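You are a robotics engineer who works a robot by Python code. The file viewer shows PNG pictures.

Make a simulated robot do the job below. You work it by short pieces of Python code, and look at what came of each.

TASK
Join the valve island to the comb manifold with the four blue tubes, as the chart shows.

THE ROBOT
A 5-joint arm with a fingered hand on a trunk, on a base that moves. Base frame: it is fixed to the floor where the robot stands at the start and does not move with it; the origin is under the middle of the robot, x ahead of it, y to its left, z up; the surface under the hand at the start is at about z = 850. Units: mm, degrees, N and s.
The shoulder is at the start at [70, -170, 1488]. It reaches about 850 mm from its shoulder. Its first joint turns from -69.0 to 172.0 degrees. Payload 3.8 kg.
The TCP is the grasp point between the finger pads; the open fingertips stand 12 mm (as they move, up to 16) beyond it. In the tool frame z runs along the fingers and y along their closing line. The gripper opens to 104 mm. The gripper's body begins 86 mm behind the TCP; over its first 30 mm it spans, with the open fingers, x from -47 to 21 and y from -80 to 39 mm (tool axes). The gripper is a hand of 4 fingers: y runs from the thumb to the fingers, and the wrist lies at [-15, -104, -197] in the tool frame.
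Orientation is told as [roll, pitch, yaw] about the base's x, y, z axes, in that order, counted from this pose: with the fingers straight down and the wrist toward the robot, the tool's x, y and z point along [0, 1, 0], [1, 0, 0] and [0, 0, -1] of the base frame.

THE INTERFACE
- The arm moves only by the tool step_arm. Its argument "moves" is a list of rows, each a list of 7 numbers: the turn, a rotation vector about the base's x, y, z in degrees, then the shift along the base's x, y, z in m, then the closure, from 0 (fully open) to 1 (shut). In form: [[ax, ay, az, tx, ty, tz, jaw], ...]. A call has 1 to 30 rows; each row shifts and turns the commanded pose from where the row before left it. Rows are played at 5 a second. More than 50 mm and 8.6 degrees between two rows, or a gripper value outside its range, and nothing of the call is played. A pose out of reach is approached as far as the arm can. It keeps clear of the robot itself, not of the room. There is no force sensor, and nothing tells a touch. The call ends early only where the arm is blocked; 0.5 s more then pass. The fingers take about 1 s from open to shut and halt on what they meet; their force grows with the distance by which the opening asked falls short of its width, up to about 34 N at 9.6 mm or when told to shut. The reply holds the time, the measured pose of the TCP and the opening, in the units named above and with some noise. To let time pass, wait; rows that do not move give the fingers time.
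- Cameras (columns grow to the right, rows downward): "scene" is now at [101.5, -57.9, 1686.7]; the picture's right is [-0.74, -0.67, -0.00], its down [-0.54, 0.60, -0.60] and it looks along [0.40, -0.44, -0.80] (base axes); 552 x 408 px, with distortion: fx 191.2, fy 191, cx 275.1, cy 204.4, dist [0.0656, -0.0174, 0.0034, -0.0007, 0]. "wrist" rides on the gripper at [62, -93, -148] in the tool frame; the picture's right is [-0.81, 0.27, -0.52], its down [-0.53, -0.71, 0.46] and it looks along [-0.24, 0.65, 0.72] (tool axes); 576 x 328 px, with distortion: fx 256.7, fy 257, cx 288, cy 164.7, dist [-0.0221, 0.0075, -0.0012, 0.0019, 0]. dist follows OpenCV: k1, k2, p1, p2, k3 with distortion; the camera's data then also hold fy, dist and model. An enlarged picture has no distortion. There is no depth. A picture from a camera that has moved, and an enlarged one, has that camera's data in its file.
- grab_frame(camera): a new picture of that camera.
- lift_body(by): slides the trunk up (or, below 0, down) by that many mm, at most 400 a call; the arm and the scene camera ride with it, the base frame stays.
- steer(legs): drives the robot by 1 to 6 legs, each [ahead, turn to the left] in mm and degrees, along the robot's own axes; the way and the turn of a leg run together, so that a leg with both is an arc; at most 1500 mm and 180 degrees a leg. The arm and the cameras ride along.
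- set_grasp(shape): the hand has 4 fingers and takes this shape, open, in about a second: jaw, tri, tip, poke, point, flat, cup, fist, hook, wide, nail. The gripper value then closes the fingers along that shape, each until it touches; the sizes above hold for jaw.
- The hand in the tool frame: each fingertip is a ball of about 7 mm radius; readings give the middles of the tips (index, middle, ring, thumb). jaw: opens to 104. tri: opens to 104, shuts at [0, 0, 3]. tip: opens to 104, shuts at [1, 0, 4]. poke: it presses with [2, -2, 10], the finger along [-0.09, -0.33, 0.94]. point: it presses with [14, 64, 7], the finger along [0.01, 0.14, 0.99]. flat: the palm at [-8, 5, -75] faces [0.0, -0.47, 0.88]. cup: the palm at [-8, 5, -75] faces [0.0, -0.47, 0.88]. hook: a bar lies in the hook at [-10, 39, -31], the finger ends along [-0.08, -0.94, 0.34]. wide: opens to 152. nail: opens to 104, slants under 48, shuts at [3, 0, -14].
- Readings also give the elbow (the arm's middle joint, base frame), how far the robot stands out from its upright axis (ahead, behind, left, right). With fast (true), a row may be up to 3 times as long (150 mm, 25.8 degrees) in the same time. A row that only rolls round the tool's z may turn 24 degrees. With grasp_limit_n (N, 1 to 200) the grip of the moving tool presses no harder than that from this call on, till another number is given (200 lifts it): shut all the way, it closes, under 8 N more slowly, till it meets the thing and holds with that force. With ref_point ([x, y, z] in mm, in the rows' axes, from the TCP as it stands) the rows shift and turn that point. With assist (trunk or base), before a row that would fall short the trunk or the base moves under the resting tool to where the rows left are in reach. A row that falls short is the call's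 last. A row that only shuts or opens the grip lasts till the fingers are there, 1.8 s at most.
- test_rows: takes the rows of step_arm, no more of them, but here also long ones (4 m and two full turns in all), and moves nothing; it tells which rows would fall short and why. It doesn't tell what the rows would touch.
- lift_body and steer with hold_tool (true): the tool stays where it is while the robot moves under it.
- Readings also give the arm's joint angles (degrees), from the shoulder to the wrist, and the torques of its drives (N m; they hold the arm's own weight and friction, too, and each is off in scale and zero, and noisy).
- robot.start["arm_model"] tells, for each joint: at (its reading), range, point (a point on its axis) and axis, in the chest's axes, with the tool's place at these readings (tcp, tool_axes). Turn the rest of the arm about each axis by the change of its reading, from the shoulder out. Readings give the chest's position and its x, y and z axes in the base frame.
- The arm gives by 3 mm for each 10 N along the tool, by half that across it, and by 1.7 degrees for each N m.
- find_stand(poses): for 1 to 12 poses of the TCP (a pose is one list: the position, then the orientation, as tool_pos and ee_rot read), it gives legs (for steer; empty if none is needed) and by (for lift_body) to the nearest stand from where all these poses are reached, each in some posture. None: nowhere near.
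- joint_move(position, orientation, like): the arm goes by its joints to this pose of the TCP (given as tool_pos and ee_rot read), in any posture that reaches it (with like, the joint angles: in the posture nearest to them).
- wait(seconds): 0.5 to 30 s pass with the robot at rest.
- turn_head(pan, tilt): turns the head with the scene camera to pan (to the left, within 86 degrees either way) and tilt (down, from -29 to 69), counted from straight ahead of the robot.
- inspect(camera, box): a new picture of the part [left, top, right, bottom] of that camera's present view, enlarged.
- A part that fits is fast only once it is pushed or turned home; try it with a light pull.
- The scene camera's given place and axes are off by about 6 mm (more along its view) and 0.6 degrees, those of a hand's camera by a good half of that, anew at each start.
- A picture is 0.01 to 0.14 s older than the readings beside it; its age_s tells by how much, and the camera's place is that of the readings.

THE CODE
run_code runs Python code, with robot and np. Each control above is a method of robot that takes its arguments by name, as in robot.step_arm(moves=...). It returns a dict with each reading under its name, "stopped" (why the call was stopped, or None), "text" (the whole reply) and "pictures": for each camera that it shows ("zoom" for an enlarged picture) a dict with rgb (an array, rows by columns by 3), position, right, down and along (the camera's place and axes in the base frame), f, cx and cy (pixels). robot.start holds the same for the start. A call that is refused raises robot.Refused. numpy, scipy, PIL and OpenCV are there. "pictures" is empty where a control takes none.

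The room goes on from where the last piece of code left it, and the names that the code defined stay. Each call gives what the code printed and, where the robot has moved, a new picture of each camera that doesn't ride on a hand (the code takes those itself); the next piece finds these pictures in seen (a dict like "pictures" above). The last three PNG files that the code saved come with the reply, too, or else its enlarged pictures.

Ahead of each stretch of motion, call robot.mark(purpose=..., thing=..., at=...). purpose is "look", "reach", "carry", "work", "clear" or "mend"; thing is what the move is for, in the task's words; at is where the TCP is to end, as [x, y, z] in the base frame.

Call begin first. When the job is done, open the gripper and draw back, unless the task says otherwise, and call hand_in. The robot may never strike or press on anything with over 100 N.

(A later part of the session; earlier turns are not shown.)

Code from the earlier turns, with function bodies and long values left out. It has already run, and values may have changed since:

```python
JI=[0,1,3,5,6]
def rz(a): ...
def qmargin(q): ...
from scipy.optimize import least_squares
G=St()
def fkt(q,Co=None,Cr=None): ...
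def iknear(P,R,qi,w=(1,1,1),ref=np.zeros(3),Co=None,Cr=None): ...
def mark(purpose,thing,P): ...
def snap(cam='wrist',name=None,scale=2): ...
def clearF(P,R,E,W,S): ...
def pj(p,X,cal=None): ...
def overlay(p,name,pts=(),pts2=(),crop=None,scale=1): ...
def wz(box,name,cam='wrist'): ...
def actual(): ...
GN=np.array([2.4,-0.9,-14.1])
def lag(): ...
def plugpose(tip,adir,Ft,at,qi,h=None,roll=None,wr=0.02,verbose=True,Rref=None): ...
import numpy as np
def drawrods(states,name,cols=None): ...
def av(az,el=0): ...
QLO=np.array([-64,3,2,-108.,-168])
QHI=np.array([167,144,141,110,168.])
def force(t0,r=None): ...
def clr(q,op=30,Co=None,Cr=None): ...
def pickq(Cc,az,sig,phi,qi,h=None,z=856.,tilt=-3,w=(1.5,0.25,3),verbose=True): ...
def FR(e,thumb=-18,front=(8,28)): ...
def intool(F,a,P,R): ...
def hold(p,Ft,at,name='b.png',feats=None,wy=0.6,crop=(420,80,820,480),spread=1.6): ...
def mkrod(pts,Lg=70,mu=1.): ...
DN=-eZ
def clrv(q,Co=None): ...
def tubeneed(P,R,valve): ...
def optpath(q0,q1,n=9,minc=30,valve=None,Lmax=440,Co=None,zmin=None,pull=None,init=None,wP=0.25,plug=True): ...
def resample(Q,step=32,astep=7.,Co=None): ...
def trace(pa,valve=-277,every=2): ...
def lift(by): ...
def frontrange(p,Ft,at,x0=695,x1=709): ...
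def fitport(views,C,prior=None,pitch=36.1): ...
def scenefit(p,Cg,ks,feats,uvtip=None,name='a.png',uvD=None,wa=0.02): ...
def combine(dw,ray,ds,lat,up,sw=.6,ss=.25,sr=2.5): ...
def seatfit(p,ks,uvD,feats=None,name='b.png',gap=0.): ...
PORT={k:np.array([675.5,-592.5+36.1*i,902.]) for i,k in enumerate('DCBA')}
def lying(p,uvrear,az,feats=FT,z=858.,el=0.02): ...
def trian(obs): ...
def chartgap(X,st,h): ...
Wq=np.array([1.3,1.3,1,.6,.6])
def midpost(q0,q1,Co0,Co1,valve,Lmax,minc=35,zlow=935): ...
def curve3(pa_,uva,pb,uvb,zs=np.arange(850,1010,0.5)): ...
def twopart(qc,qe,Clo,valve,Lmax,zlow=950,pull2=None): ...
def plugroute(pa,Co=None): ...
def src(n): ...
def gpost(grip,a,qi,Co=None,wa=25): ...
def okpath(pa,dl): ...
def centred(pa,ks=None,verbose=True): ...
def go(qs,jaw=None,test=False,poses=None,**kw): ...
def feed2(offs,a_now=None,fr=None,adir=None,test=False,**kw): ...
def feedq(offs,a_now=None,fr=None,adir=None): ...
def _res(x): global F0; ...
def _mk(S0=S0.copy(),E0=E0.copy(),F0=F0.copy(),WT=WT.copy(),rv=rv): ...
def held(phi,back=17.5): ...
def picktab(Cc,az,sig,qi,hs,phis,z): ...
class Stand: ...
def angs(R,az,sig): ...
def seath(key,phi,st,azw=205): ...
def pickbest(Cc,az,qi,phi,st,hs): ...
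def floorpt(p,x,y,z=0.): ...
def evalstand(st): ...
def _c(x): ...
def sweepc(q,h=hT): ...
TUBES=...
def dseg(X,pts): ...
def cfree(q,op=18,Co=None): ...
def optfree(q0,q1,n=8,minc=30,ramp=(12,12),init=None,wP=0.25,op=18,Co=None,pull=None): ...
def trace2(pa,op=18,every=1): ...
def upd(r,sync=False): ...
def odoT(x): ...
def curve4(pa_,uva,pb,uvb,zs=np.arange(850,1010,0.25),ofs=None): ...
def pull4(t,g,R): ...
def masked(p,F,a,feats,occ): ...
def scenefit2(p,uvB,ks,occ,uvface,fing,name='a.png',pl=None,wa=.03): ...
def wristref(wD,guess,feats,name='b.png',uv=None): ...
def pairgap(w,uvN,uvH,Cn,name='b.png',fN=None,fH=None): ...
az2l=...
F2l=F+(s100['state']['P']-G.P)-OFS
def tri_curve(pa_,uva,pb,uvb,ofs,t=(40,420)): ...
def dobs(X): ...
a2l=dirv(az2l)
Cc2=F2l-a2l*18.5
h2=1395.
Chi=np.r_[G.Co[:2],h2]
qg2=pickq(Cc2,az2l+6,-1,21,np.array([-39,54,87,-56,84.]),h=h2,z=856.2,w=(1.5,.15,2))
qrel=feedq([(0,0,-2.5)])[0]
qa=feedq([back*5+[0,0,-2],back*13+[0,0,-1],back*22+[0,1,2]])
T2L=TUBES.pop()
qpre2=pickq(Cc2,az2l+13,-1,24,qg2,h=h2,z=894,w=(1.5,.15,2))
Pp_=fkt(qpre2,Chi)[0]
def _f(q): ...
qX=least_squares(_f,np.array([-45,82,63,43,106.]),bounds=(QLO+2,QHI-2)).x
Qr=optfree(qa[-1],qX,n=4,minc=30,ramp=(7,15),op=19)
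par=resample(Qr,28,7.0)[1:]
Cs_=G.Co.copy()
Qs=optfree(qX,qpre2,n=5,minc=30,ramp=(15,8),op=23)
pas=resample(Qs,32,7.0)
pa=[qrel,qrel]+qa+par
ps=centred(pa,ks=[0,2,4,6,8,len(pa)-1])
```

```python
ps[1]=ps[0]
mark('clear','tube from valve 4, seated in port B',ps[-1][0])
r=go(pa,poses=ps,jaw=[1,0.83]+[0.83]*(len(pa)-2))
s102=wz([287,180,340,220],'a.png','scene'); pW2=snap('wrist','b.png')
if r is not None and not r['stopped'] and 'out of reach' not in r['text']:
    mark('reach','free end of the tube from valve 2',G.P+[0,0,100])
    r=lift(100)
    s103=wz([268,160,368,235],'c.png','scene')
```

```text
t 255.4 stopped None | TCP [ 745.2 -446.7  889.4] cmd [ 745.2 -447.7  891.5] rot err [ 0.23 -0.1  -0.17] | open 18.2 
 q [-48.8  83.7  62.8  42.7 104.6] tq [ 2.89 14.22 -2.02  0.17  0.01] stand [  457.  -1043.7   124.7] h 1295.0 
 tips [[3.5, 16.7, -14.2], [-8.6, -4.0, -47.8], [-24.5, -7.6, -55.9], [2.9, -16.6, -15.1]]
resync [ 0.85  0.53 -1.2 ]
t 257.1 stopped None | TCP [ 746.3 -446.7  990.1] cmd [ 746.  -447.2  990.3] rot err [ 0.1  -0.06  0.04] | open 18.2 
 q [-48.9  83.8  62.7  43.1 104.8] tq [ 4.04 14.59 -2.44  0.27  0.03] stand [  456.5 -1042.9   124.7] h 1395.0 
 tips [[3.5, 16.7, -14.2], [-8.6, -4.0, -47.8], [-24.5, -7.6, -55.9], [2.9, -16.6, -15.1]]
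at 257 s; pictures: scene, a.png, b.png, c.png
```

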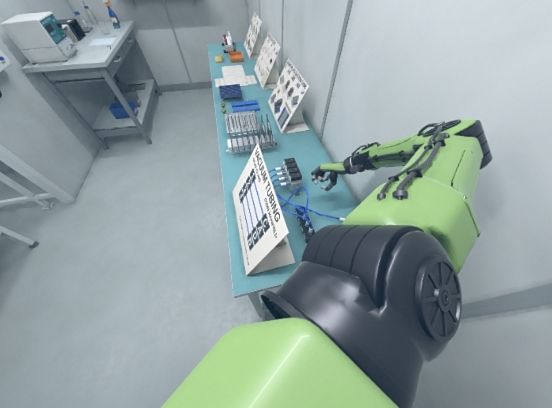

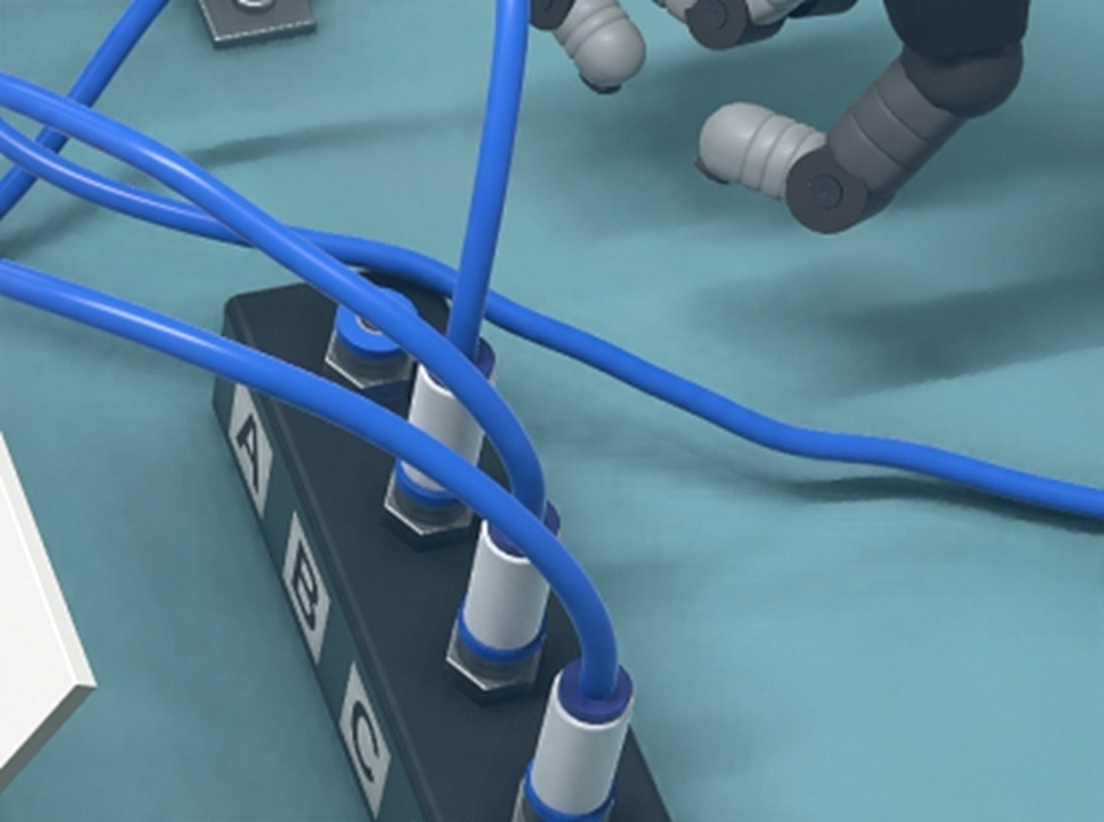

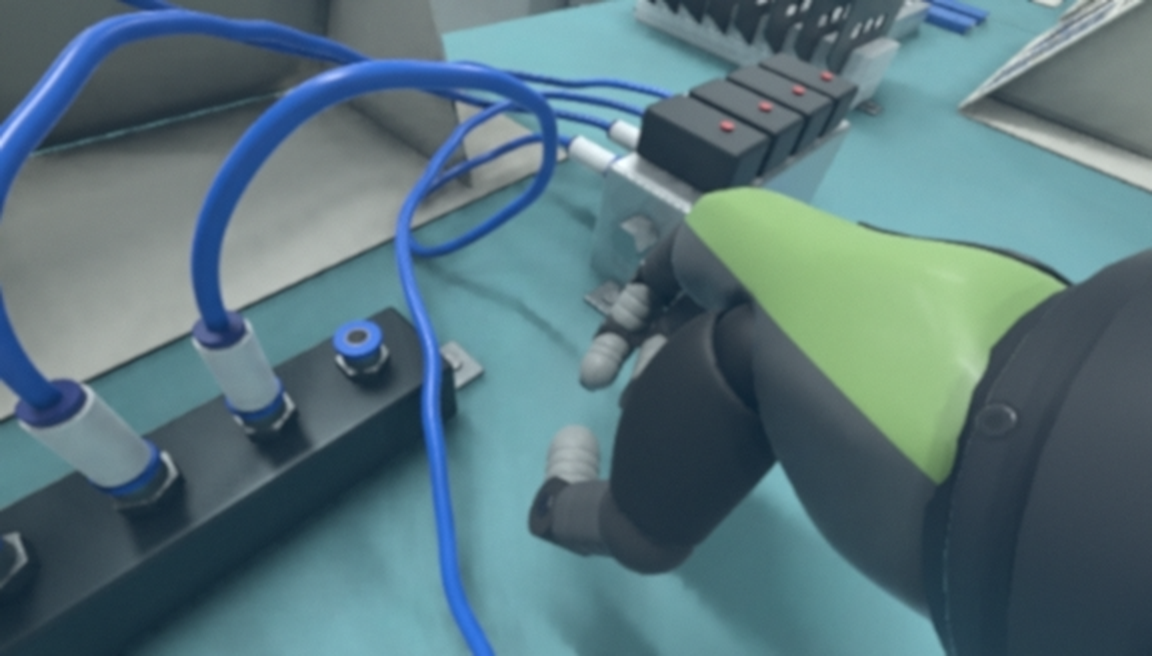

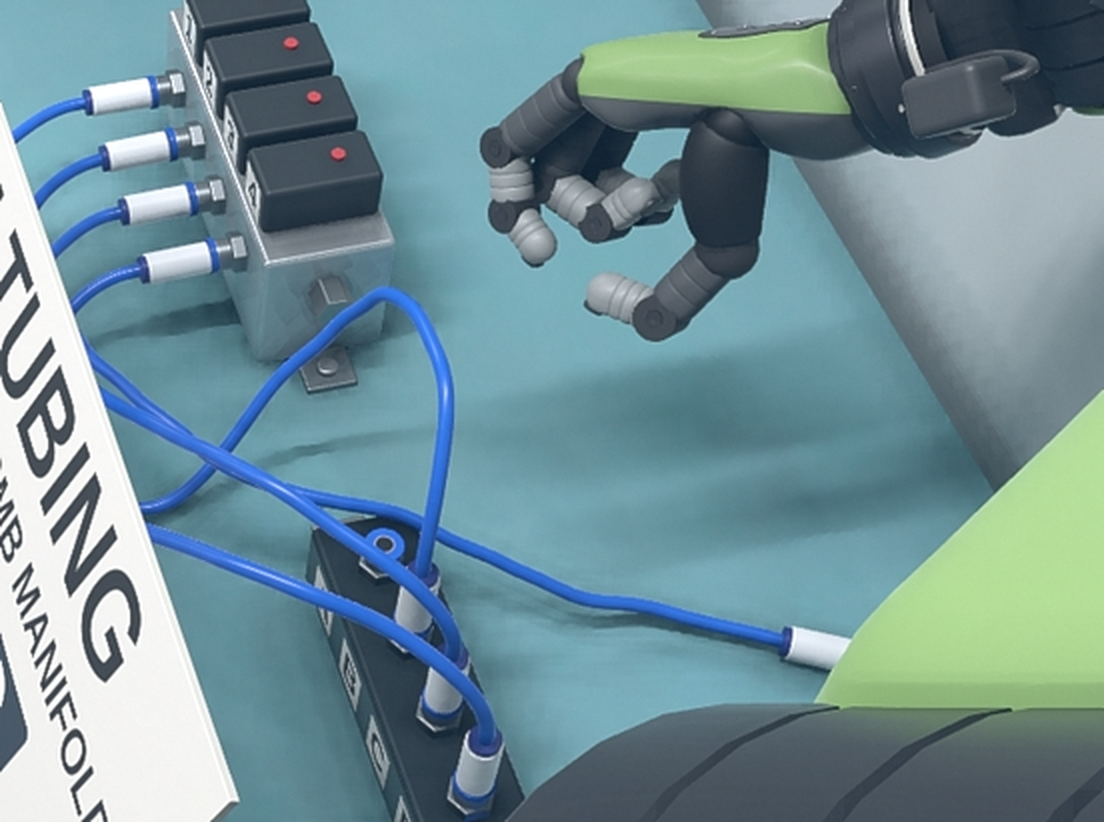

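```python
ps=centred(pas)
if ps is not None:
    mark('reach','free end of the tube from valve 2',ps[-1][0])
    r=go(pas,poses=ps,jaw=0.78)
    w110=wz([160,130,310,280],'a.png'); p3=snap('wrist','b.png'); lag()
    print(pj(w110,np.array([F2l,F2l-a2l*30])))
```

```text
band centres [-0.65 -0.35 -0.2  -0.05  0.2   0.2 ] widths [1.8 1.1 1.2 2.  2.2 2.3]
t 260.5 stopped None | TCP [ 852.6 -543.8  881.3] cmd [ 853.8 -544.7  883. ] rot err [ 0.22 -0.14 -0.09] | open 22.7 
 q [-46.4  62.5  95.5 -60.7  85.8] tq [-0.64 11.87  1.07 -0.2  -0.01] stand [  456.2 -1043.2   124.7] h 1395.0 
 tips [[3.0, 19.3, -13.2], [-8.6, -4.0, -47.8], [-24.5, -7.6, -55.9], [3.5, -18.6, -15.1]]
actual-cmd [-0.8   1.48 -0.42] tip heights [894.  893.3]
[[698.55 442.31]
 [615.66 311.5 ]]
at 260 s; pictures: scene, a.png, b.png
```

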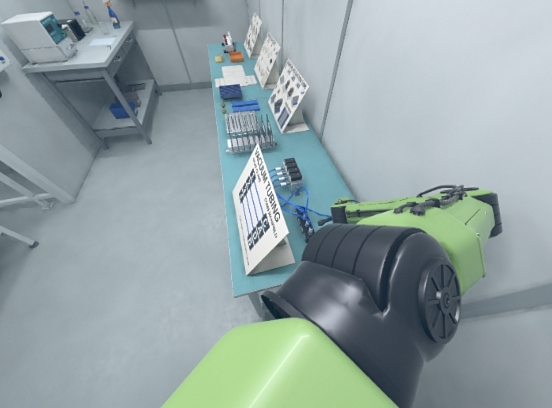

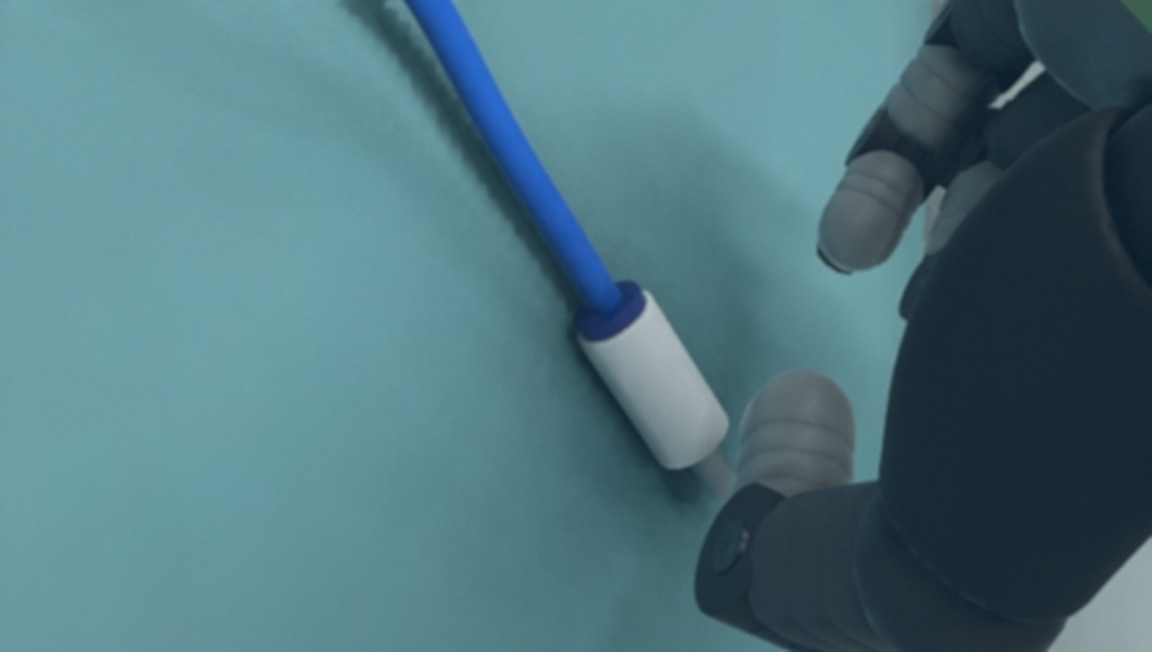

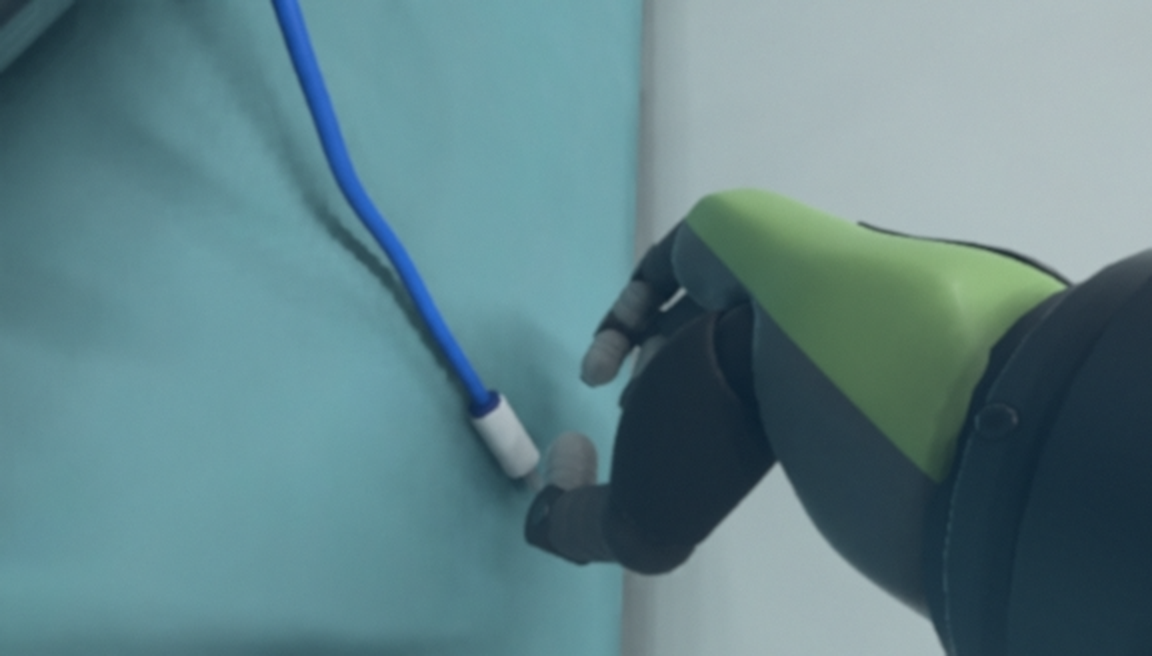

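```python
Fc_,a2n,az2n,ov=lying(w110,(610,311),-29); overlay(w110,'a.png',*ov,crop=(500,230,820,540),scale=3)
offs=np.mean([w110['state']['P'],G.Pm,actual()[0]],0)-G.P; F2n=Fc_+(w110['state']['P']-G.P); print(F2n,offs)
Cg=Fc_-a2n*18.5; zg=857.0-np.clip(offs[2],-1,1)
TUBES.pop()
qs=[]; q=G.q; C0=G.P+G.R@GN
for t,yw in ((.15,12.5),(.4,11),(.68,9),(.9,7.5),(1,7)):
    q=pickq(C0+(Cg-C0)*min(1,t*2),az2n+yw,-1,22,q,z=C0[2]+(zg-C0[2])*t,w=(1.5,.15,2)); qs.append(q)
ps=centred(qs,ks=[0,2,4])
```

```text
face [ 860.1 -552.6  857.5] az -28.5 el 0.1 fit 0.09 | in commanded frame [ 860.9 -554.   857.9]
[ 860.13 -552.55  857.48] [-0.96  1.29 -0.85]
q [-50.4  64.9  95.2 -54.2  93.1] miss 0.0 tilt,phi,yaw [-3.  21.9 -0. ] clear [37.1  4.   3. ]
q [-47.1  61.6  93.5 -54.8  89.8] miss 0.0 tilt,phi,yaw [-3.  21.9  0. ] clear [33.4 23.   7. ]
q [-44.1  58.6  91.3 -55.   87.6] miss 0.0 tilt,phi,yaw [-2.9 21.4  0. ] clear [26.2 23.   7. ]
q [-42.1  56.7  89.5 -54.6  86.6] miss 0.0 tilt,phi,yaw [-2.8 20.6  0. ] clear [21.8 23.   7. ]
q [-41.4  56.   88.7 -54.   86.5] miss 0.0 tilt,phi,yaw [-2.8 20.1  0. ] clear [20.8 23.   7. ]
band centres [-0.1  -0.15 -0.35] widths [2.5 2.4 2.7]
at 260 s; pictures: scene, a.png
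```

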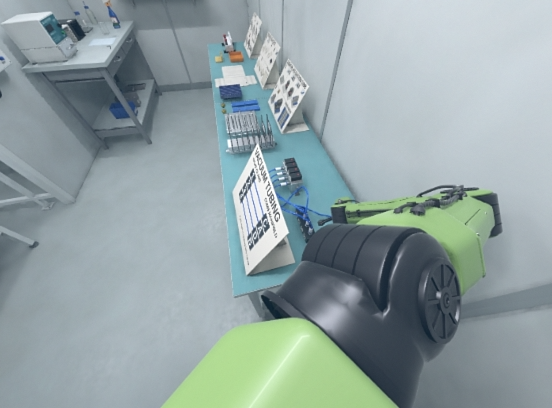

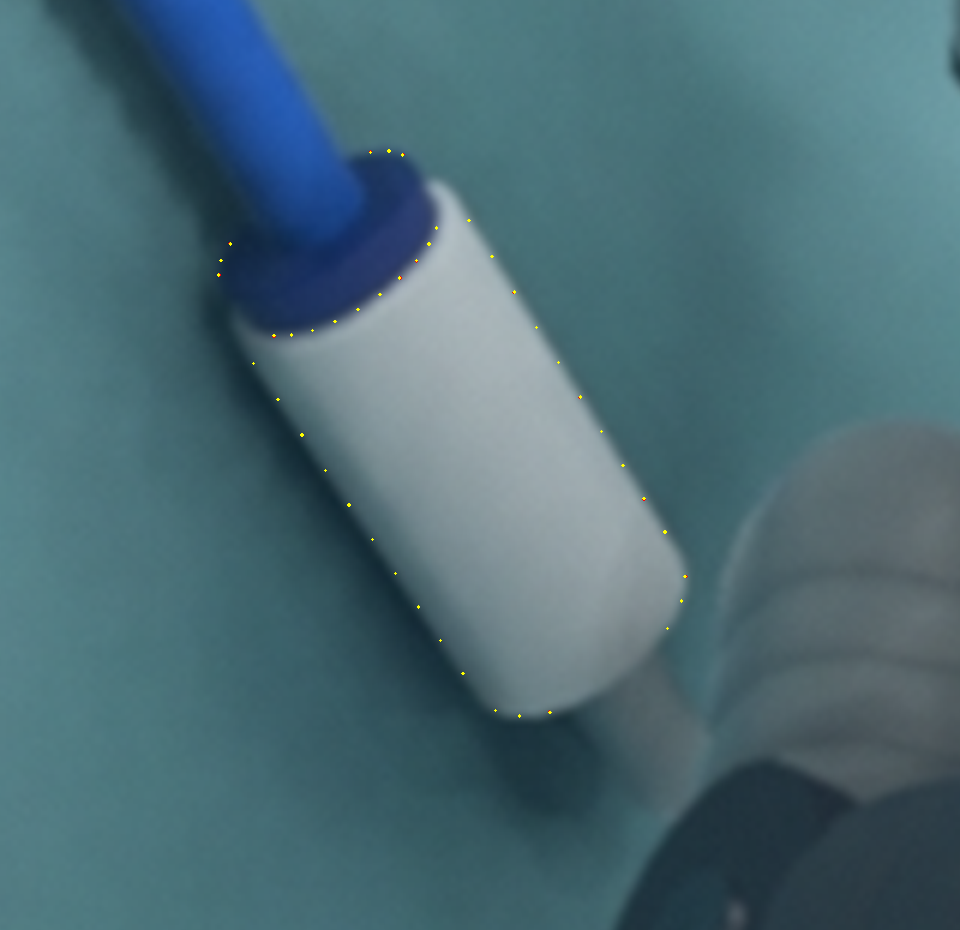

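```python
qs=[]; q=G.q
for t in (.15,.4,.68,.9,1):
    q=pickq(C0+(Cg-C0)*min(1,t*2),az2n+12.3-6.3*t,-1,27-6*t,q,z=C0[2]+(zg-C0[2])*t,w=(1.5,.4,2)); qs.append(q)
ps=centred(qs,ks=[0,2,4])
mark('reach','free end of the tube from valve 2',ps[-1][0])
T0=np.array(G.r['joint torques'])[JI]
r=go(qs,poses=ps); force(T0); lag()
w111=wz([220,160,350,260],None); p3=snap('wrist','b.png')
Fi,ai=intool(F2n,a2n,w111['state']['P'],w111['state']['R'])
Ft,at=hold(w111,Fi,ai,name='a.png',feats=FR((6,3),-21,None),wy=3)
```

```text
q [-45.7  61.3  95.1 -60.6  85.7] miss 0.0 tilt,phi,yaw [-3.2 26.5 -0. ] clear [26.6 23.   7. ]
q [-44.2  59.5  93.4 -59.3  85.6] miss 0.0 tilt,phi,yaw [-3.1 24.8 -0. ] clear [23.5 23.   7. ]
q [-42.4  57.5  91.2 -57.7  85.5] miss 0.0 tilt,phi,yaw [-3. 23. -0.] clear [20.2 23.   7. ]
q [-41.   56.   89.5 -56.4  85.6] miss 0.0 tilt,phi,yaw [-3.  21.6  0. ] clear [17.7 23.   7. ]
q [-40.4  55.3  88.6 -55.8  85.7] miss 0.0 tilt,phi,yaw [-2.9 20.9  0. ] clear [16.7 23.   7. ]
band centres [-0.3 -0.2 -0.4] widths [2.5 2.3 2.7]
t 261.8 stopped None | TCP [ 850.7 -546.9  846.4] cmd [ 852.2 -546.1  846.3] rot err [ 0.19 -0.33  0.02] | open 23.0 
 q [-39.9  55.2  87.9 -55.5  85. ] tq [-2.97 10.32  2.11  0.08  0.05] stand [  456.3 -1044.1   124.7] h 1395.0 
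 tips [[3.5, 19.8, -14.0], [-8.6, -4.0, -47.8], [-24.5, -7.6, -55.9], [2.1, -18.6, -15.7]]
hand pushes with [-2.1 -2.3 -2.2] N; rest [-1.73  0.38  0.32 -0.04  0.07]
actual-cmd [-1.52  0.25 -0.14] tip heights [858.9 859. ]
face [-14.68  -1.94  -6.62] axis [-0.93, -0.103, 0.352] phi 20.7 | grip 18.6 behind face; side -0.0 depth beyond usual 0.9
fit 0.06 mid of tips 1.2 face [-14.27  -2.29  -8.02] axis [-0.928, -0.095, 0.36] phi 21.2 | grip 17.8 behind face; side -0.6 depth beyond usual -0.4
at 262 s; pictures: scene, b.png, a.png
```

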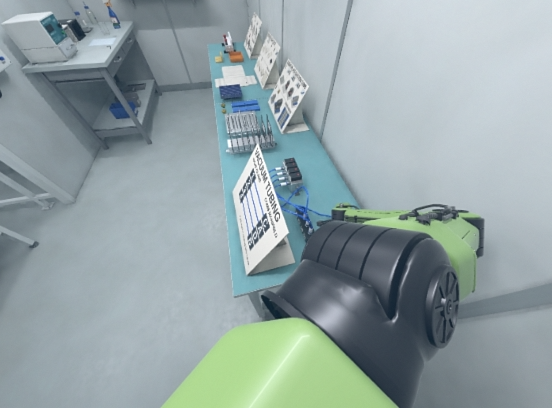

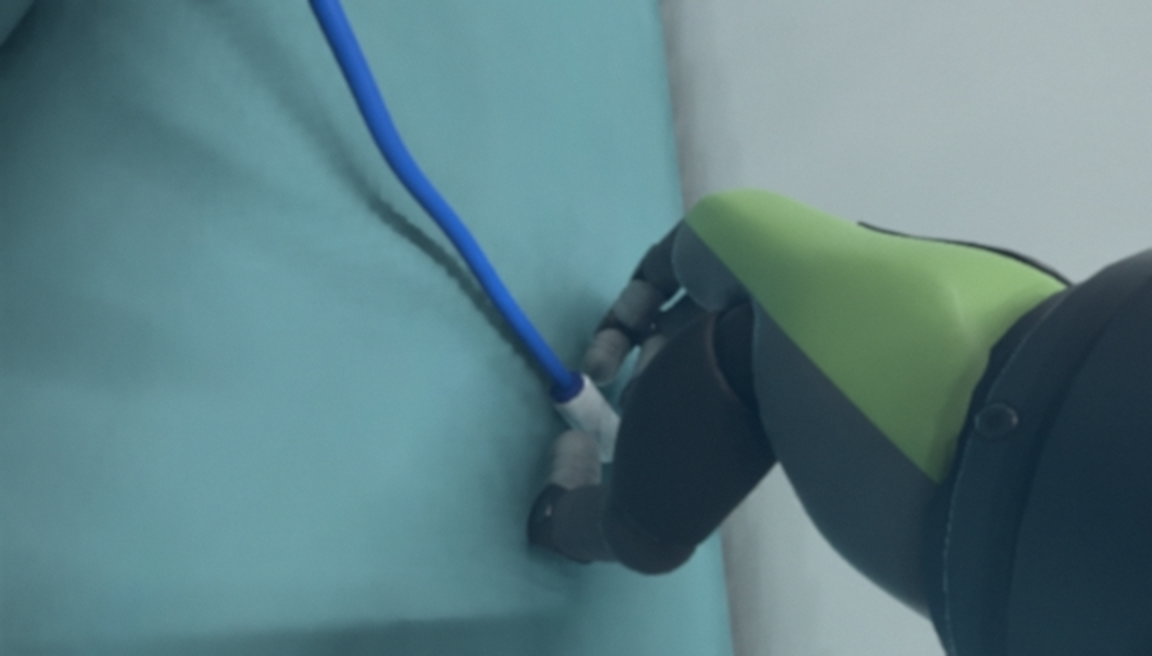

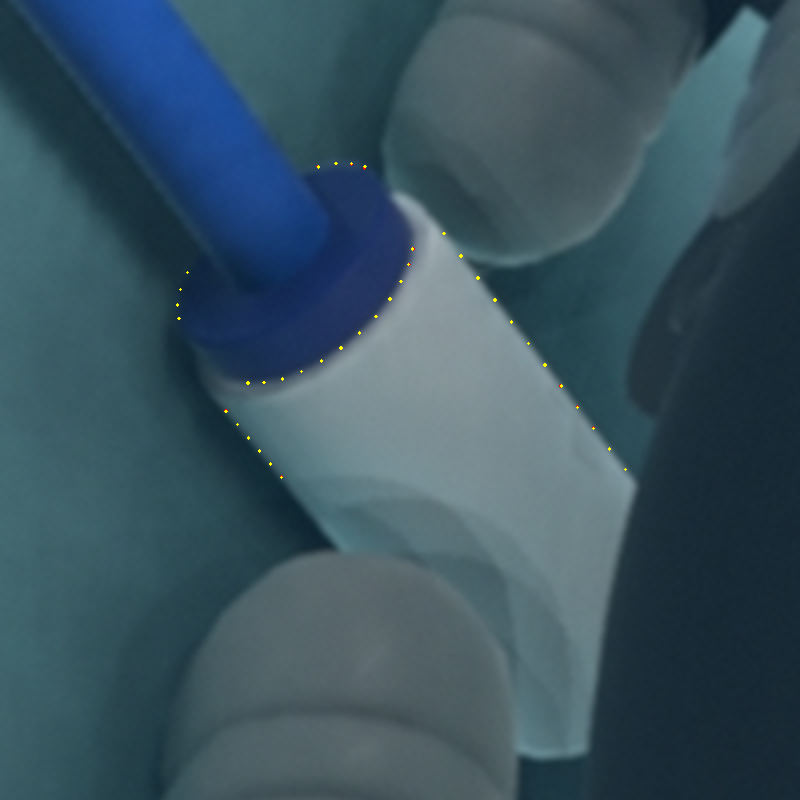

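```python
r=go([G.q,G.q],poses=[(G.P,G.R)]*2,jaw=[1,1],grasp_limit_n=6)
w112=wz([220,160,350,260],None)
Ft,at=hold(w112,Ft,np.array([at[0],at[1]*.5,at[2]]),name='a.png',feats=FR((6,3),-21,frontrange(w112,Ft,at))); force(T0)
```

```text
t 262.7 stopped None | TCP [ 850.3 -546.9  846.5] cmd [ 852.2 -546.1  846.3] rot err [ 0.19 -0.33  0.12] | open 11.5 
 q [-40.   55.2  88.  -55.5  85.1] tq [-1.7  10.25  0.99  0.04 -0.04] stand [  456.  -1044.2   124.7] h 1395.0 
 tips [[3.5, 10.5, -14.3], [-8.6, -4.0, -47.8], [-24.5, -7.6, -55.9], [1.9, -15.7, -14.8]]
fit 0.09 mid of tips -2.0 face [-14.37  -2.54  -7.95] axis [-0.931, -0.049, 0.362] phi 21.3 | grip 17.9 behind face; side -1.7 depth beyond usual -0.3
hand pushes with [-0.4 -1.1 -4.1] N; rest [-0.21  0.25 -0.01  0.04 -0.01]
at 263 s; pictures: scene, a.png
```

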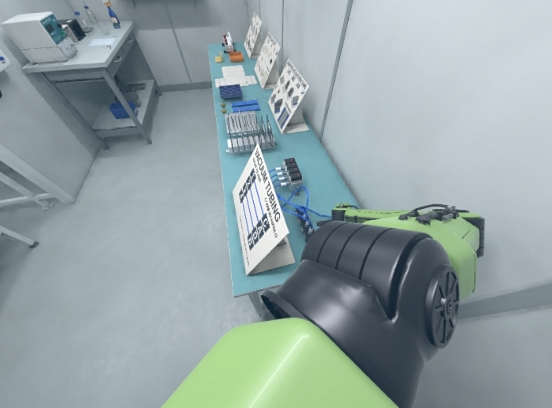

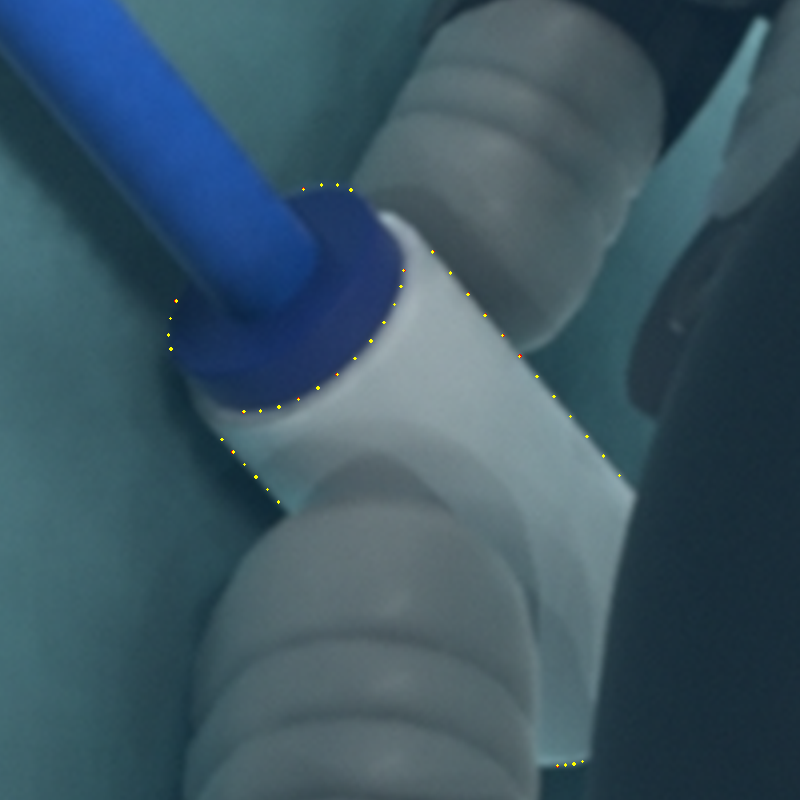

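```python
Ftr,atr=Ft.copy(),at.copy(); Ft,at=held(21,18)
hA=1238.; Clo=np.r_[G.Co[:2],hA]
qc=iknear(G.P,G.R,G.q)[0]
qeA=plugpose(PORT['A']+[0.5,0,14],DN,Ft,at,np.array([-37,78,60,74,130.]),h=hA)
def _f(q):
    cs_=[clrv(q,np.r_[G.Co[:2],h]) for h in (G.hfix,(G.hfix+hA)/2,hA)]; gl=cs_[2][2]+cs_[2][3]@GN
    return np.r_[(q-qc)*Wq*.7,(q-qeA)*Wq,np.concatenate([np.r_[np.maximum(30-c[0],0)*4,np.maximum(28-c[1],0)*4] for c in cs_]),(cs_[2][2]-fkt(qeA,Clo)[0])*.2,max(0,900-gl[2])*4,max(0,740-gl[0])*4,max(tubeneed(cs_[0][2],cs_[0][3],-241)-400,0)*3]
qm=least_squares(_f,np.array([-46,82,62,45,108.]),bounds=(QLO+2,QHI-2)).x
ql=gpost(G.P+G.R@GN+[-1,2,14],rz(4)@(G.R@at),qc,wa=20)
Q1=optpath(ql,qm,n=7,valve=-241,Lmax=420,minc=30); pa1=resample(np.vstack([qc,Q1]),30,7.0); trace(pa1,-241,2)
Cs_=G.Co.copy(); G.Co=Clo
Q2=optpath(qm,qeA,n=4,valve=-241,Lmax=420,minc=25); pa2=resample(Q2,24,6.5); print(); trace(pa2,-241,1); G.Co=Cs_
```

```text
q [-35.8  77.5  59.8  75.5 132.8] miss 0.0 rel [ -0.  69. 150.] clear [ 0.4 17.   7. ]
[ 845. -548.  864.] az -22 el 0 [-43.  57.  90. -56.  87.] W [ 758. -634. 1036.] [23. 23.  7.] 413
[ 836. -510.  889.] az -10 el -1 [-47.  65.  91. -46.  88.] W [ 772. -614. 1062.] [38. 23.  7.] 382
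[ 819. -464.  910.] az 3 el -6 [-48.  72.  86. -30.  88.] W [ 792. -580. 1084.] [44.  4.  3.] 343
[ 799. -434.  928.] az 13 el -13 [-48.  77.  81. -12.  89.] W [ 815. -549. 1104.] [49.  4.  3.] 318
[ 781. -416.  952.] az 22 el -21 [-48.  80.  74.   6.  91.] W [ 838. -521. 1126.] [54.  4.  3.] 307
[ 764. -407.  984.] az 31 el -29 [-47.  83.  68.  24.  93.] W [ 859. -495. 1151.] [58. 11.  3.] 314
[ 749. -407. 1026.] az 42 el -36 [-45.  86.  62.  42.  95.] W [ 877. -471. 1181.] [40. 11.  3.] 340
[ 739. -410. 1060.] az 49 el -41 [-44.  88.  58.  53.  96.] W [ 886. -455. 1205.] [31. 11.  3.] 369
[ 738. -411. 1064.] az 50 el -42 [-43.  88.  57.  55.  97.] W [ 887. -453. 1208.] [30. 11.  3.] 373

[ 738. -408.  912.] az 49 el -43 [-43.  88.  57.  55.  99.] W [ 888. -450. 1055.] [28. 25.  5.] 290
[ 739. -403.  922.] az 45 el -47 [-43.  89.  56.  56. 104.] W [ 889. -445. 1064.] [25. 21.  5.] 286
[ 738. -403.  925.] az 38 el -51 [-43.  89.  55.  57. 111.] W [ 891. -445. 1064.] [24. 21.  5.] 284
[ 734. -407.  926.] az 32 el -56 [-43.  88.  55.  57. 117.] W [ 892. -448. 1060.] [25. 11.  3.] 282
[ 728. -415.  927.] az 27 el -62 [-42.  87.  56.  59. 121.] W [ 894. -454. 1052.] [23. 11.  3.] 285
[ 719. -428.  929.] az 24 el -68 [-41.  85.  56.  62. 125.] W [ 894. -460. 1041.] [18. 21.  7.] 291
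[ 707. -443.  933.] az 23 el -75 [-39.  83.  57.  66. 128.] W [ 893. -468. 1029.] [ 6. 21.  7.] 301
[ 694. -459.  938.] az 23 el -81 [-38.  81.  58.  70. 130.] W [ 890. -475. 1017.] [-2. 25.  7.] 312
[ 684. -473.  943.] az 23 el -86 [-37.  79.  59.  73. 132.] W [ 886. -480. 1006.] [ 4. 17.  7.] 322
[ 679. -481.  947.] az 23 el -89 [-36.  78.  60.  75. 133.] W [ 883. -483. 1000.] [ 1. 17.  7.] 329
[ 677. -484.  948.] az 45 el -90 [-36.  78.  60.  76. 133.] W [ 882. -484.  997.] [ 0. 17.  7.] 331
[ 677. -484.  948.] az 45 el -90 [-36.  78.  60.  76. 133.] W [ 882. -484.  997.] [ 0. 17.  7.] 331
at 263 s; pictures: none, as the robot has not moved
```

```python
qeA=plugpose(PORT['A']+[0.5,0,9],DN,Ft,at,qeA,h=hA)
def _f(q):
    cs_=[clrv(q,np.r_[G.Co[:2],h]) for h in (G.hfix,(G.hfix+hA)/2,hA)]; gl=cs_[2][2]+cs_[2][3]@GN; al=cs_[2][3]@at
    return np.r_[(q-qc)*Wq*.5,(q-qeA)*Wq*.7,np.concatenate([np.r_[np.maximum(27-c[0],0)*4,np.maximum(24-c[1],0)*4] for c in cs_]),max(0,908-gl[2])*4,(gl[2]-908)*.5,max(0,745-gl[0])*4,max(0,gl[1]+462)*3,(np.degrees(np.arctan2(al[1],al[0]))-22)*1.5]
qm=least_squares(_f,np.array([-46,82,62,45,118.]),bounds=(QLO+2,QHI-2)).x
Q1=optpath(ql,qm,n=6,valve=-241,Lmax=420,minc=30,wP=0.4); pa1=resample(np.vstack([qc,Q1]),30,7.0); trace(pa1,-241,2)
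Cs_=G.Co.copy(); G.Co=Clo
qv=gpost(np.array([712,-472,938.]),av(20,-74),(qm+qeA)/2)
pa2=resample(np.array([qm,qv,qeA]),22,6.5); print(); trace(pa2,-241,1); print([clrv(q)[1].min().round(0) for q in pa2]); G.Co=Cs_
p2_=[(647,-241,894),(617,-241,894),(585,-255,895),(567,-295,897),(570,-345,897),(600,-395,895),(645,-432,893),(690,-452,890),(720,-470,877),(760,-497,858),(800,-520,855),tuple(F2n-a2n*30),tuple(F2n)]
rr=mkrod(p2_); print(np.linalg.norm(np.diff(rr.X,axis=0),axis=1).sum()); wps=plugroute(pa1[1::2]+[pa1[-1]])+plugroute([qm],Clo)+plugroute(pa2[::2]+[pa2[-1]],Clo)
S=rr.carry(wps,end=1,other=True); drawrods(S[::max(1,len(S)//7)]+[S[-1],TUBES[2]],'a.png')
```

```text
q [-35.7  76.8  59.9  74.6 132.6] miss 0.0 rel [  0.   69.  150.9] clear [ 4.5 17.   7. ]
[ 845. -548.  865.] az -22 el 0 [-43.  57.  91. -56.  88.] W [ 756. -634. 1036.] [21. 23.  7.] 413
[ 839. -525.  884.] az -10 el -1 [-48.  65.  92. -46.  89.] W [ 774. -624. 1059.] [39.  4.  3.] 395
[ 826. -498.  898.] az 2 el -4 [-53.  73.  89. -32.  89.] W [ 793. -602. 1079.] [40.  4.  3.] 373
[ 813. -474.  912.] az 12 el -10 [-56.  79.  84. -15.  92.] W [ 816. -572. 1099.] [48.  4.  3.] 354
[ 799. -460.  928.] az 18 el -18 [-57.  84.  78.   2.  96.] W [ 837. -542. 1118.] [57.  4.  3.] 342
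[ 786. -452.  951.] az 22 el -28 [-58.  88.  71.  19. 100.] W [ 857. -514. 1141.] [60. 11.  3.] 339
[ 773. -451.  984.] az 24 el -38 [-58.  91.  65.  36. 105.] W [ 873. -487. 1166.] [44. 11.  3.] 349
[ 759. -455. 1027.] az 24 el -48 [-58.  94.  59.  53. 112.] W [ 886. -461. 1196.] [31. 11.  3.] 372
[ 750. -460. 1061.] az 22 el -54 [-57.  96.  55.  65. 116.] W [ 890. -444. 1218.] [27. 11.  3.] 395
[ 749. -460. 1065.] az 21 el -55 [-57.  96.  54.  66. 117.] W [ 890. -442. 1221.] [27. 11.  3.] 399

[ 747. -461.  910.] az 21 el -57 [-56.  95.  54.  66. 117.] W [ 892. -444. 1063.] [25. 11.  3.] 322
[ 739. -463.  918.] az 20 el -60 [-54.  93.  55.  68. 119.] W [ 894. -448. 1060.] [23. 11.  3.] 323
[ 728. -467.  927.] az 20 el -66 [-50.  91.  55.  70. 122.] W [ 896. -454. 1054.] [21. 11.  3.] 325
[ 718. -470.  935.] az 20 el -71 [-47.  88.  56.  72. 124.] W [ 897. -460. 1046.] [16. 25.  7.] 327
[ 707. -474.  940.] az 20 el -77 [-43.  85.  57.  74. 126.] W [ 896. -467. 1034.] [11. 25.  7.] 329
[ 696. -478.  942.] az 20 el -82 [-40.  82.  58.  74. 129.] W [ 892. -475. 1019.] [10. 25.  7.] 330
[ 686. -481.  943.] az 19 el -86 [-38.  79.  59.  74. 131.] W [ 887. -482. 1005.] [ 7. 17.  7.] 330
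[ 679. -483.  943.] az 19 el -89 [-36.  77.  60.  75. 132.] W [ 884. -486.  995.] [ 5. 17.  7.] 329
[ 677. -484.  943.] az -20 el -90 [-36.  77.  60.  75. 133.] W [ 882. -488.  992.] [ 4. 17.  7.] 329
[ 677. -484.  943.] az -20 el -90 [-36.  77.  60.  75. 133.] W [ 882. -488.  992.] [ 4. 17.  7.] 329
[np.float64(25.0), np.float64(32.0), np.float64(38.0), np.float64(28.0), np.float64(20.0), np.float64(12.0), np.float64(2.0), np.float64(-0.0), np.float64(0.0)]
525.4001950558078
at 263 s; pictures: a.png
```

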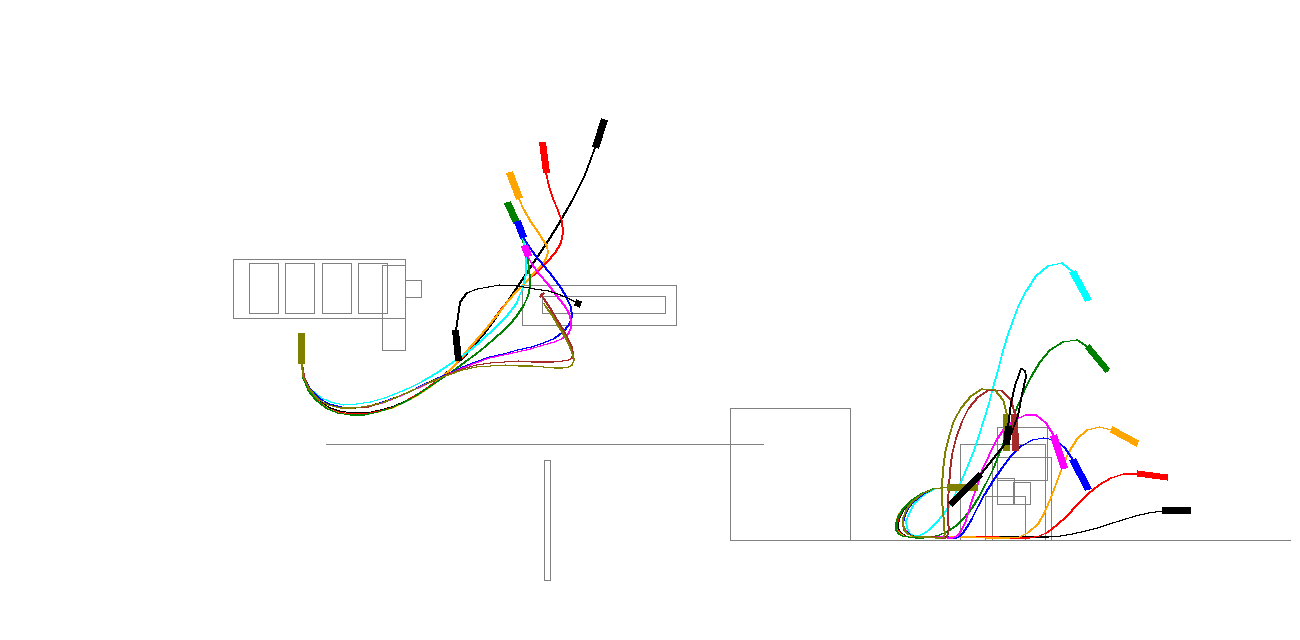

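```python
ql0=gpost(G.P+G.R@GN+[0,0.5,4],rz(1)@(G.R@at),qc,wa=20)
paL=[ql0,ql,gpost(G.P+G.R@GN+[-3,8,23],rz(8)@(G.R@at),ql,wa=20)]; trace(paL,-241,1)
ps=centred(paL,ks=[0,2])
mark('carry','free end of the tube from valve 2',ps[-1][0])
r=go(paL,poses=ps,grasp_limit_n=6)
w113=wz([220,160,350,260],None); p3=snap('wrist','b.png')
Ft,at=hold(w113,Ftr,atr,name='a.png',feats=FR((6,3),-21,frontrange(w113,Ftr,atr)))
```

```text
[ 845. -544.  863.] az -22 el -0 [-42.  57.  90. -55.  87.] W [ 758. -631. 1034.] [20. 23.  7.] 410
[ 844. -543.  873.] az -19 el -0 [-45.  60.  92. -54.  89.] W [ 761. -633. 1044.] [29. 23.  7.] 409
[ 842. -537.  882.] az -15 el -0 [-48.  63.  93. -51.  90.] W [ 766. -632. 1054.] [37. 23.  7.] 404
[ 842. -537.  882.] az -15 el -0 [-48.  63.  93. -51.  90.] W [ 766. -632. 1054.] [37. 23.  7.] 404
band centres [ 0.05 -0.15] widths [3.  2.7]
t 264.0 stopped None | TCP [ 849.6 -536.7  870.6] cmd [ 849.3 -536.9  869.4] rot err [ 0.05 -0.35 -0.04] | open 9.6 
 q [-47.5  62.9  92.2 -50.9  89.2] tq [-0.48 11.59  1.18 -0.26 -0.03] stand [  456.6 -1043.7   124.7] h 1395.0 
 tips [[3.5, 10.5, -14.3], [-8.0, -3.3, -54.7], [-25.7, -6.3, -62.3], [2.3, -14.4, -14.7]]
fit 0.06 mid of tips -1.4 face [-13.95  -2.15  -6.98] axis [-0.925, -0.071, 0.372] phi 21.9 | grip 17.9 behind face; side -0.9 depth beyond usual 0.5
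at 264 s; pictures: scene, b.png, a.png
```

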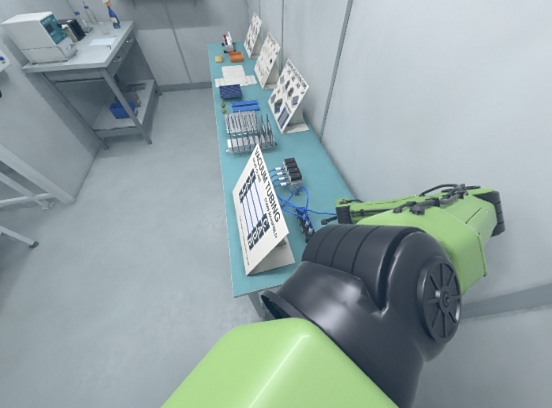

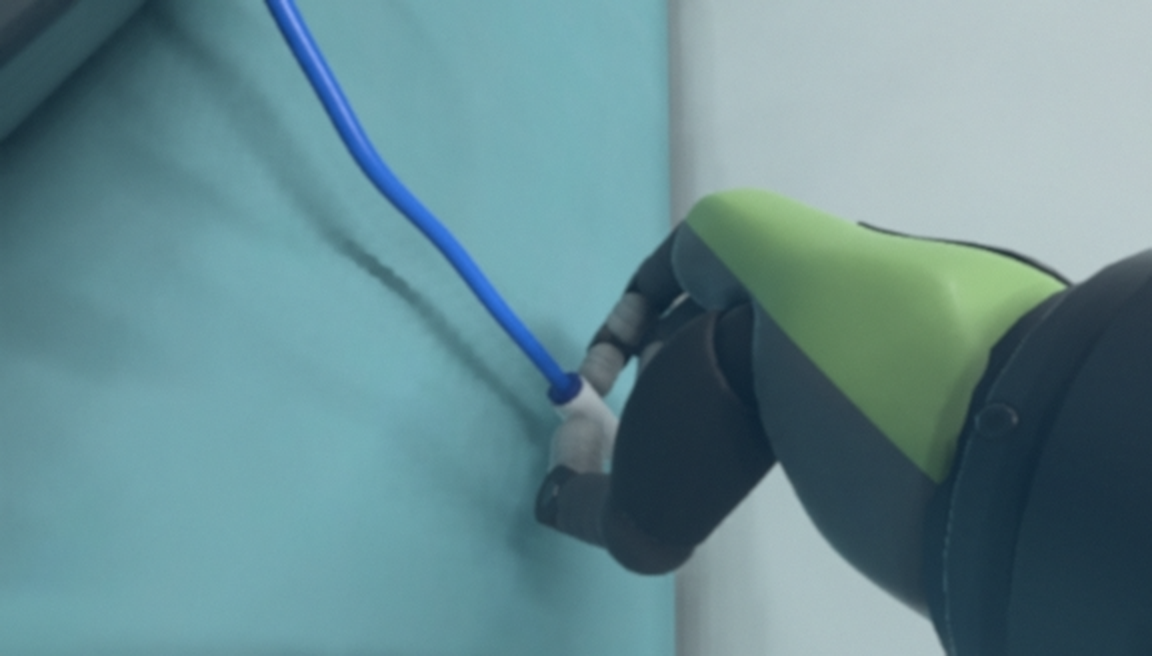

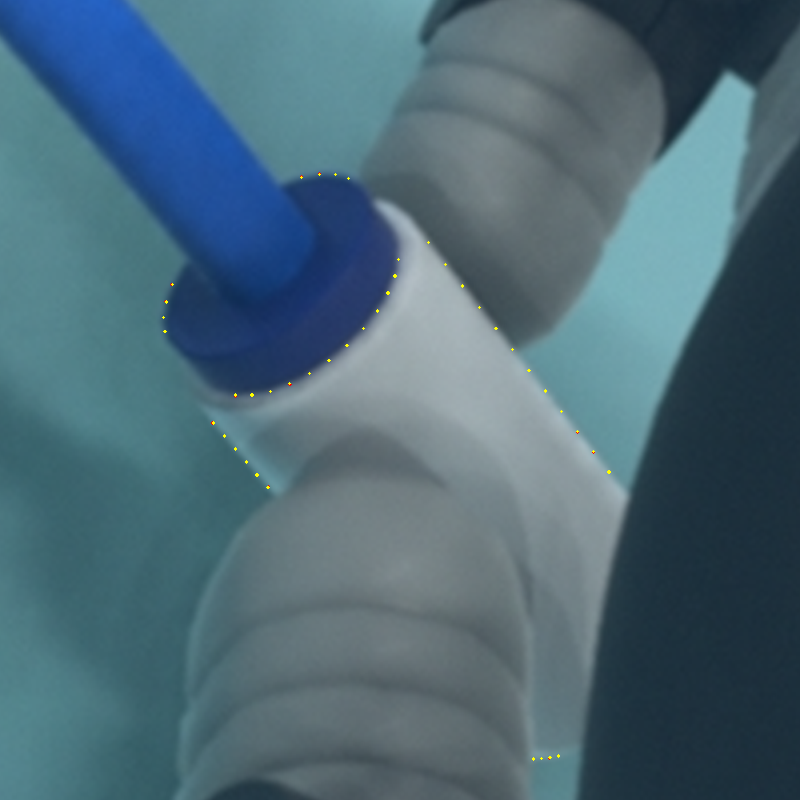

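```python
Ftr,atr=Ft.copy(),at.copy()
qc=iknear(G.P,G.R,G.q)[0]
Q1=optpath(qc,qm,n=6,valve=-241,Lmax=420,minc=30,wP=0.4); pa1=resample(Q1,30,7.0); print(min(clr(q,10)[0] for q in pa1),min(qmargin(q) for q in pa1),len(pa1))
ps=centred(pa1)
if ps is not None:
    mark('carry','free end of the tube from valve 2',ps[-1][0])
    r=go(pa1,poses=ps,grasp_limit_n=12)
    w114=wz([220,160,350,260],None); p3=snap('wrist','b.png'); s114=wz([268,150,368,225],'c.png','scene')
    Ft,at=hold(w114,Ftr,atr,name='a.png',feats=FR((6,3),-22,frontrange(w114,Ftr,atr,685,700)))
```

```text
26.526619579005683 5.43056242240533 17
band centres [0.05 0.05 0.35 0.4  0.25 0.2  0.  ] widths [3.  1.5 1.1 1.  1.2 1.2 1.7]
t 267.9 stopped None | TCP [ 745.6 -467.1 1052.5] cmd [ 745.5 -465.7 1052.2] rot err [ 0.22 -0.24 -0.06] | open 8.5 
 q [-57.2  95.7  54.2  65.4 116.3] tq [ 6.36 11.43 -3.27  0.31 -0.03] stand [  456.3 -1042.6   124.7] h 1395.0 
 tips [[3.3, 9.6, -13.6], [-7.7, -3.3, -58.0], [-25.4, -4.4, -64.8], [2.3, -13.4, -15.1]]
fit 0.09 mid of tips -1.3 face [-15.06  -0.58  -7.31] axis [-0.962, -0.017, 0.272] phi 15.8 | grip 18.6 behind face; side -0.3 depth beyond usual 1.8
at 268 s; pictures: scene, b.png, c.png, a.png
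```

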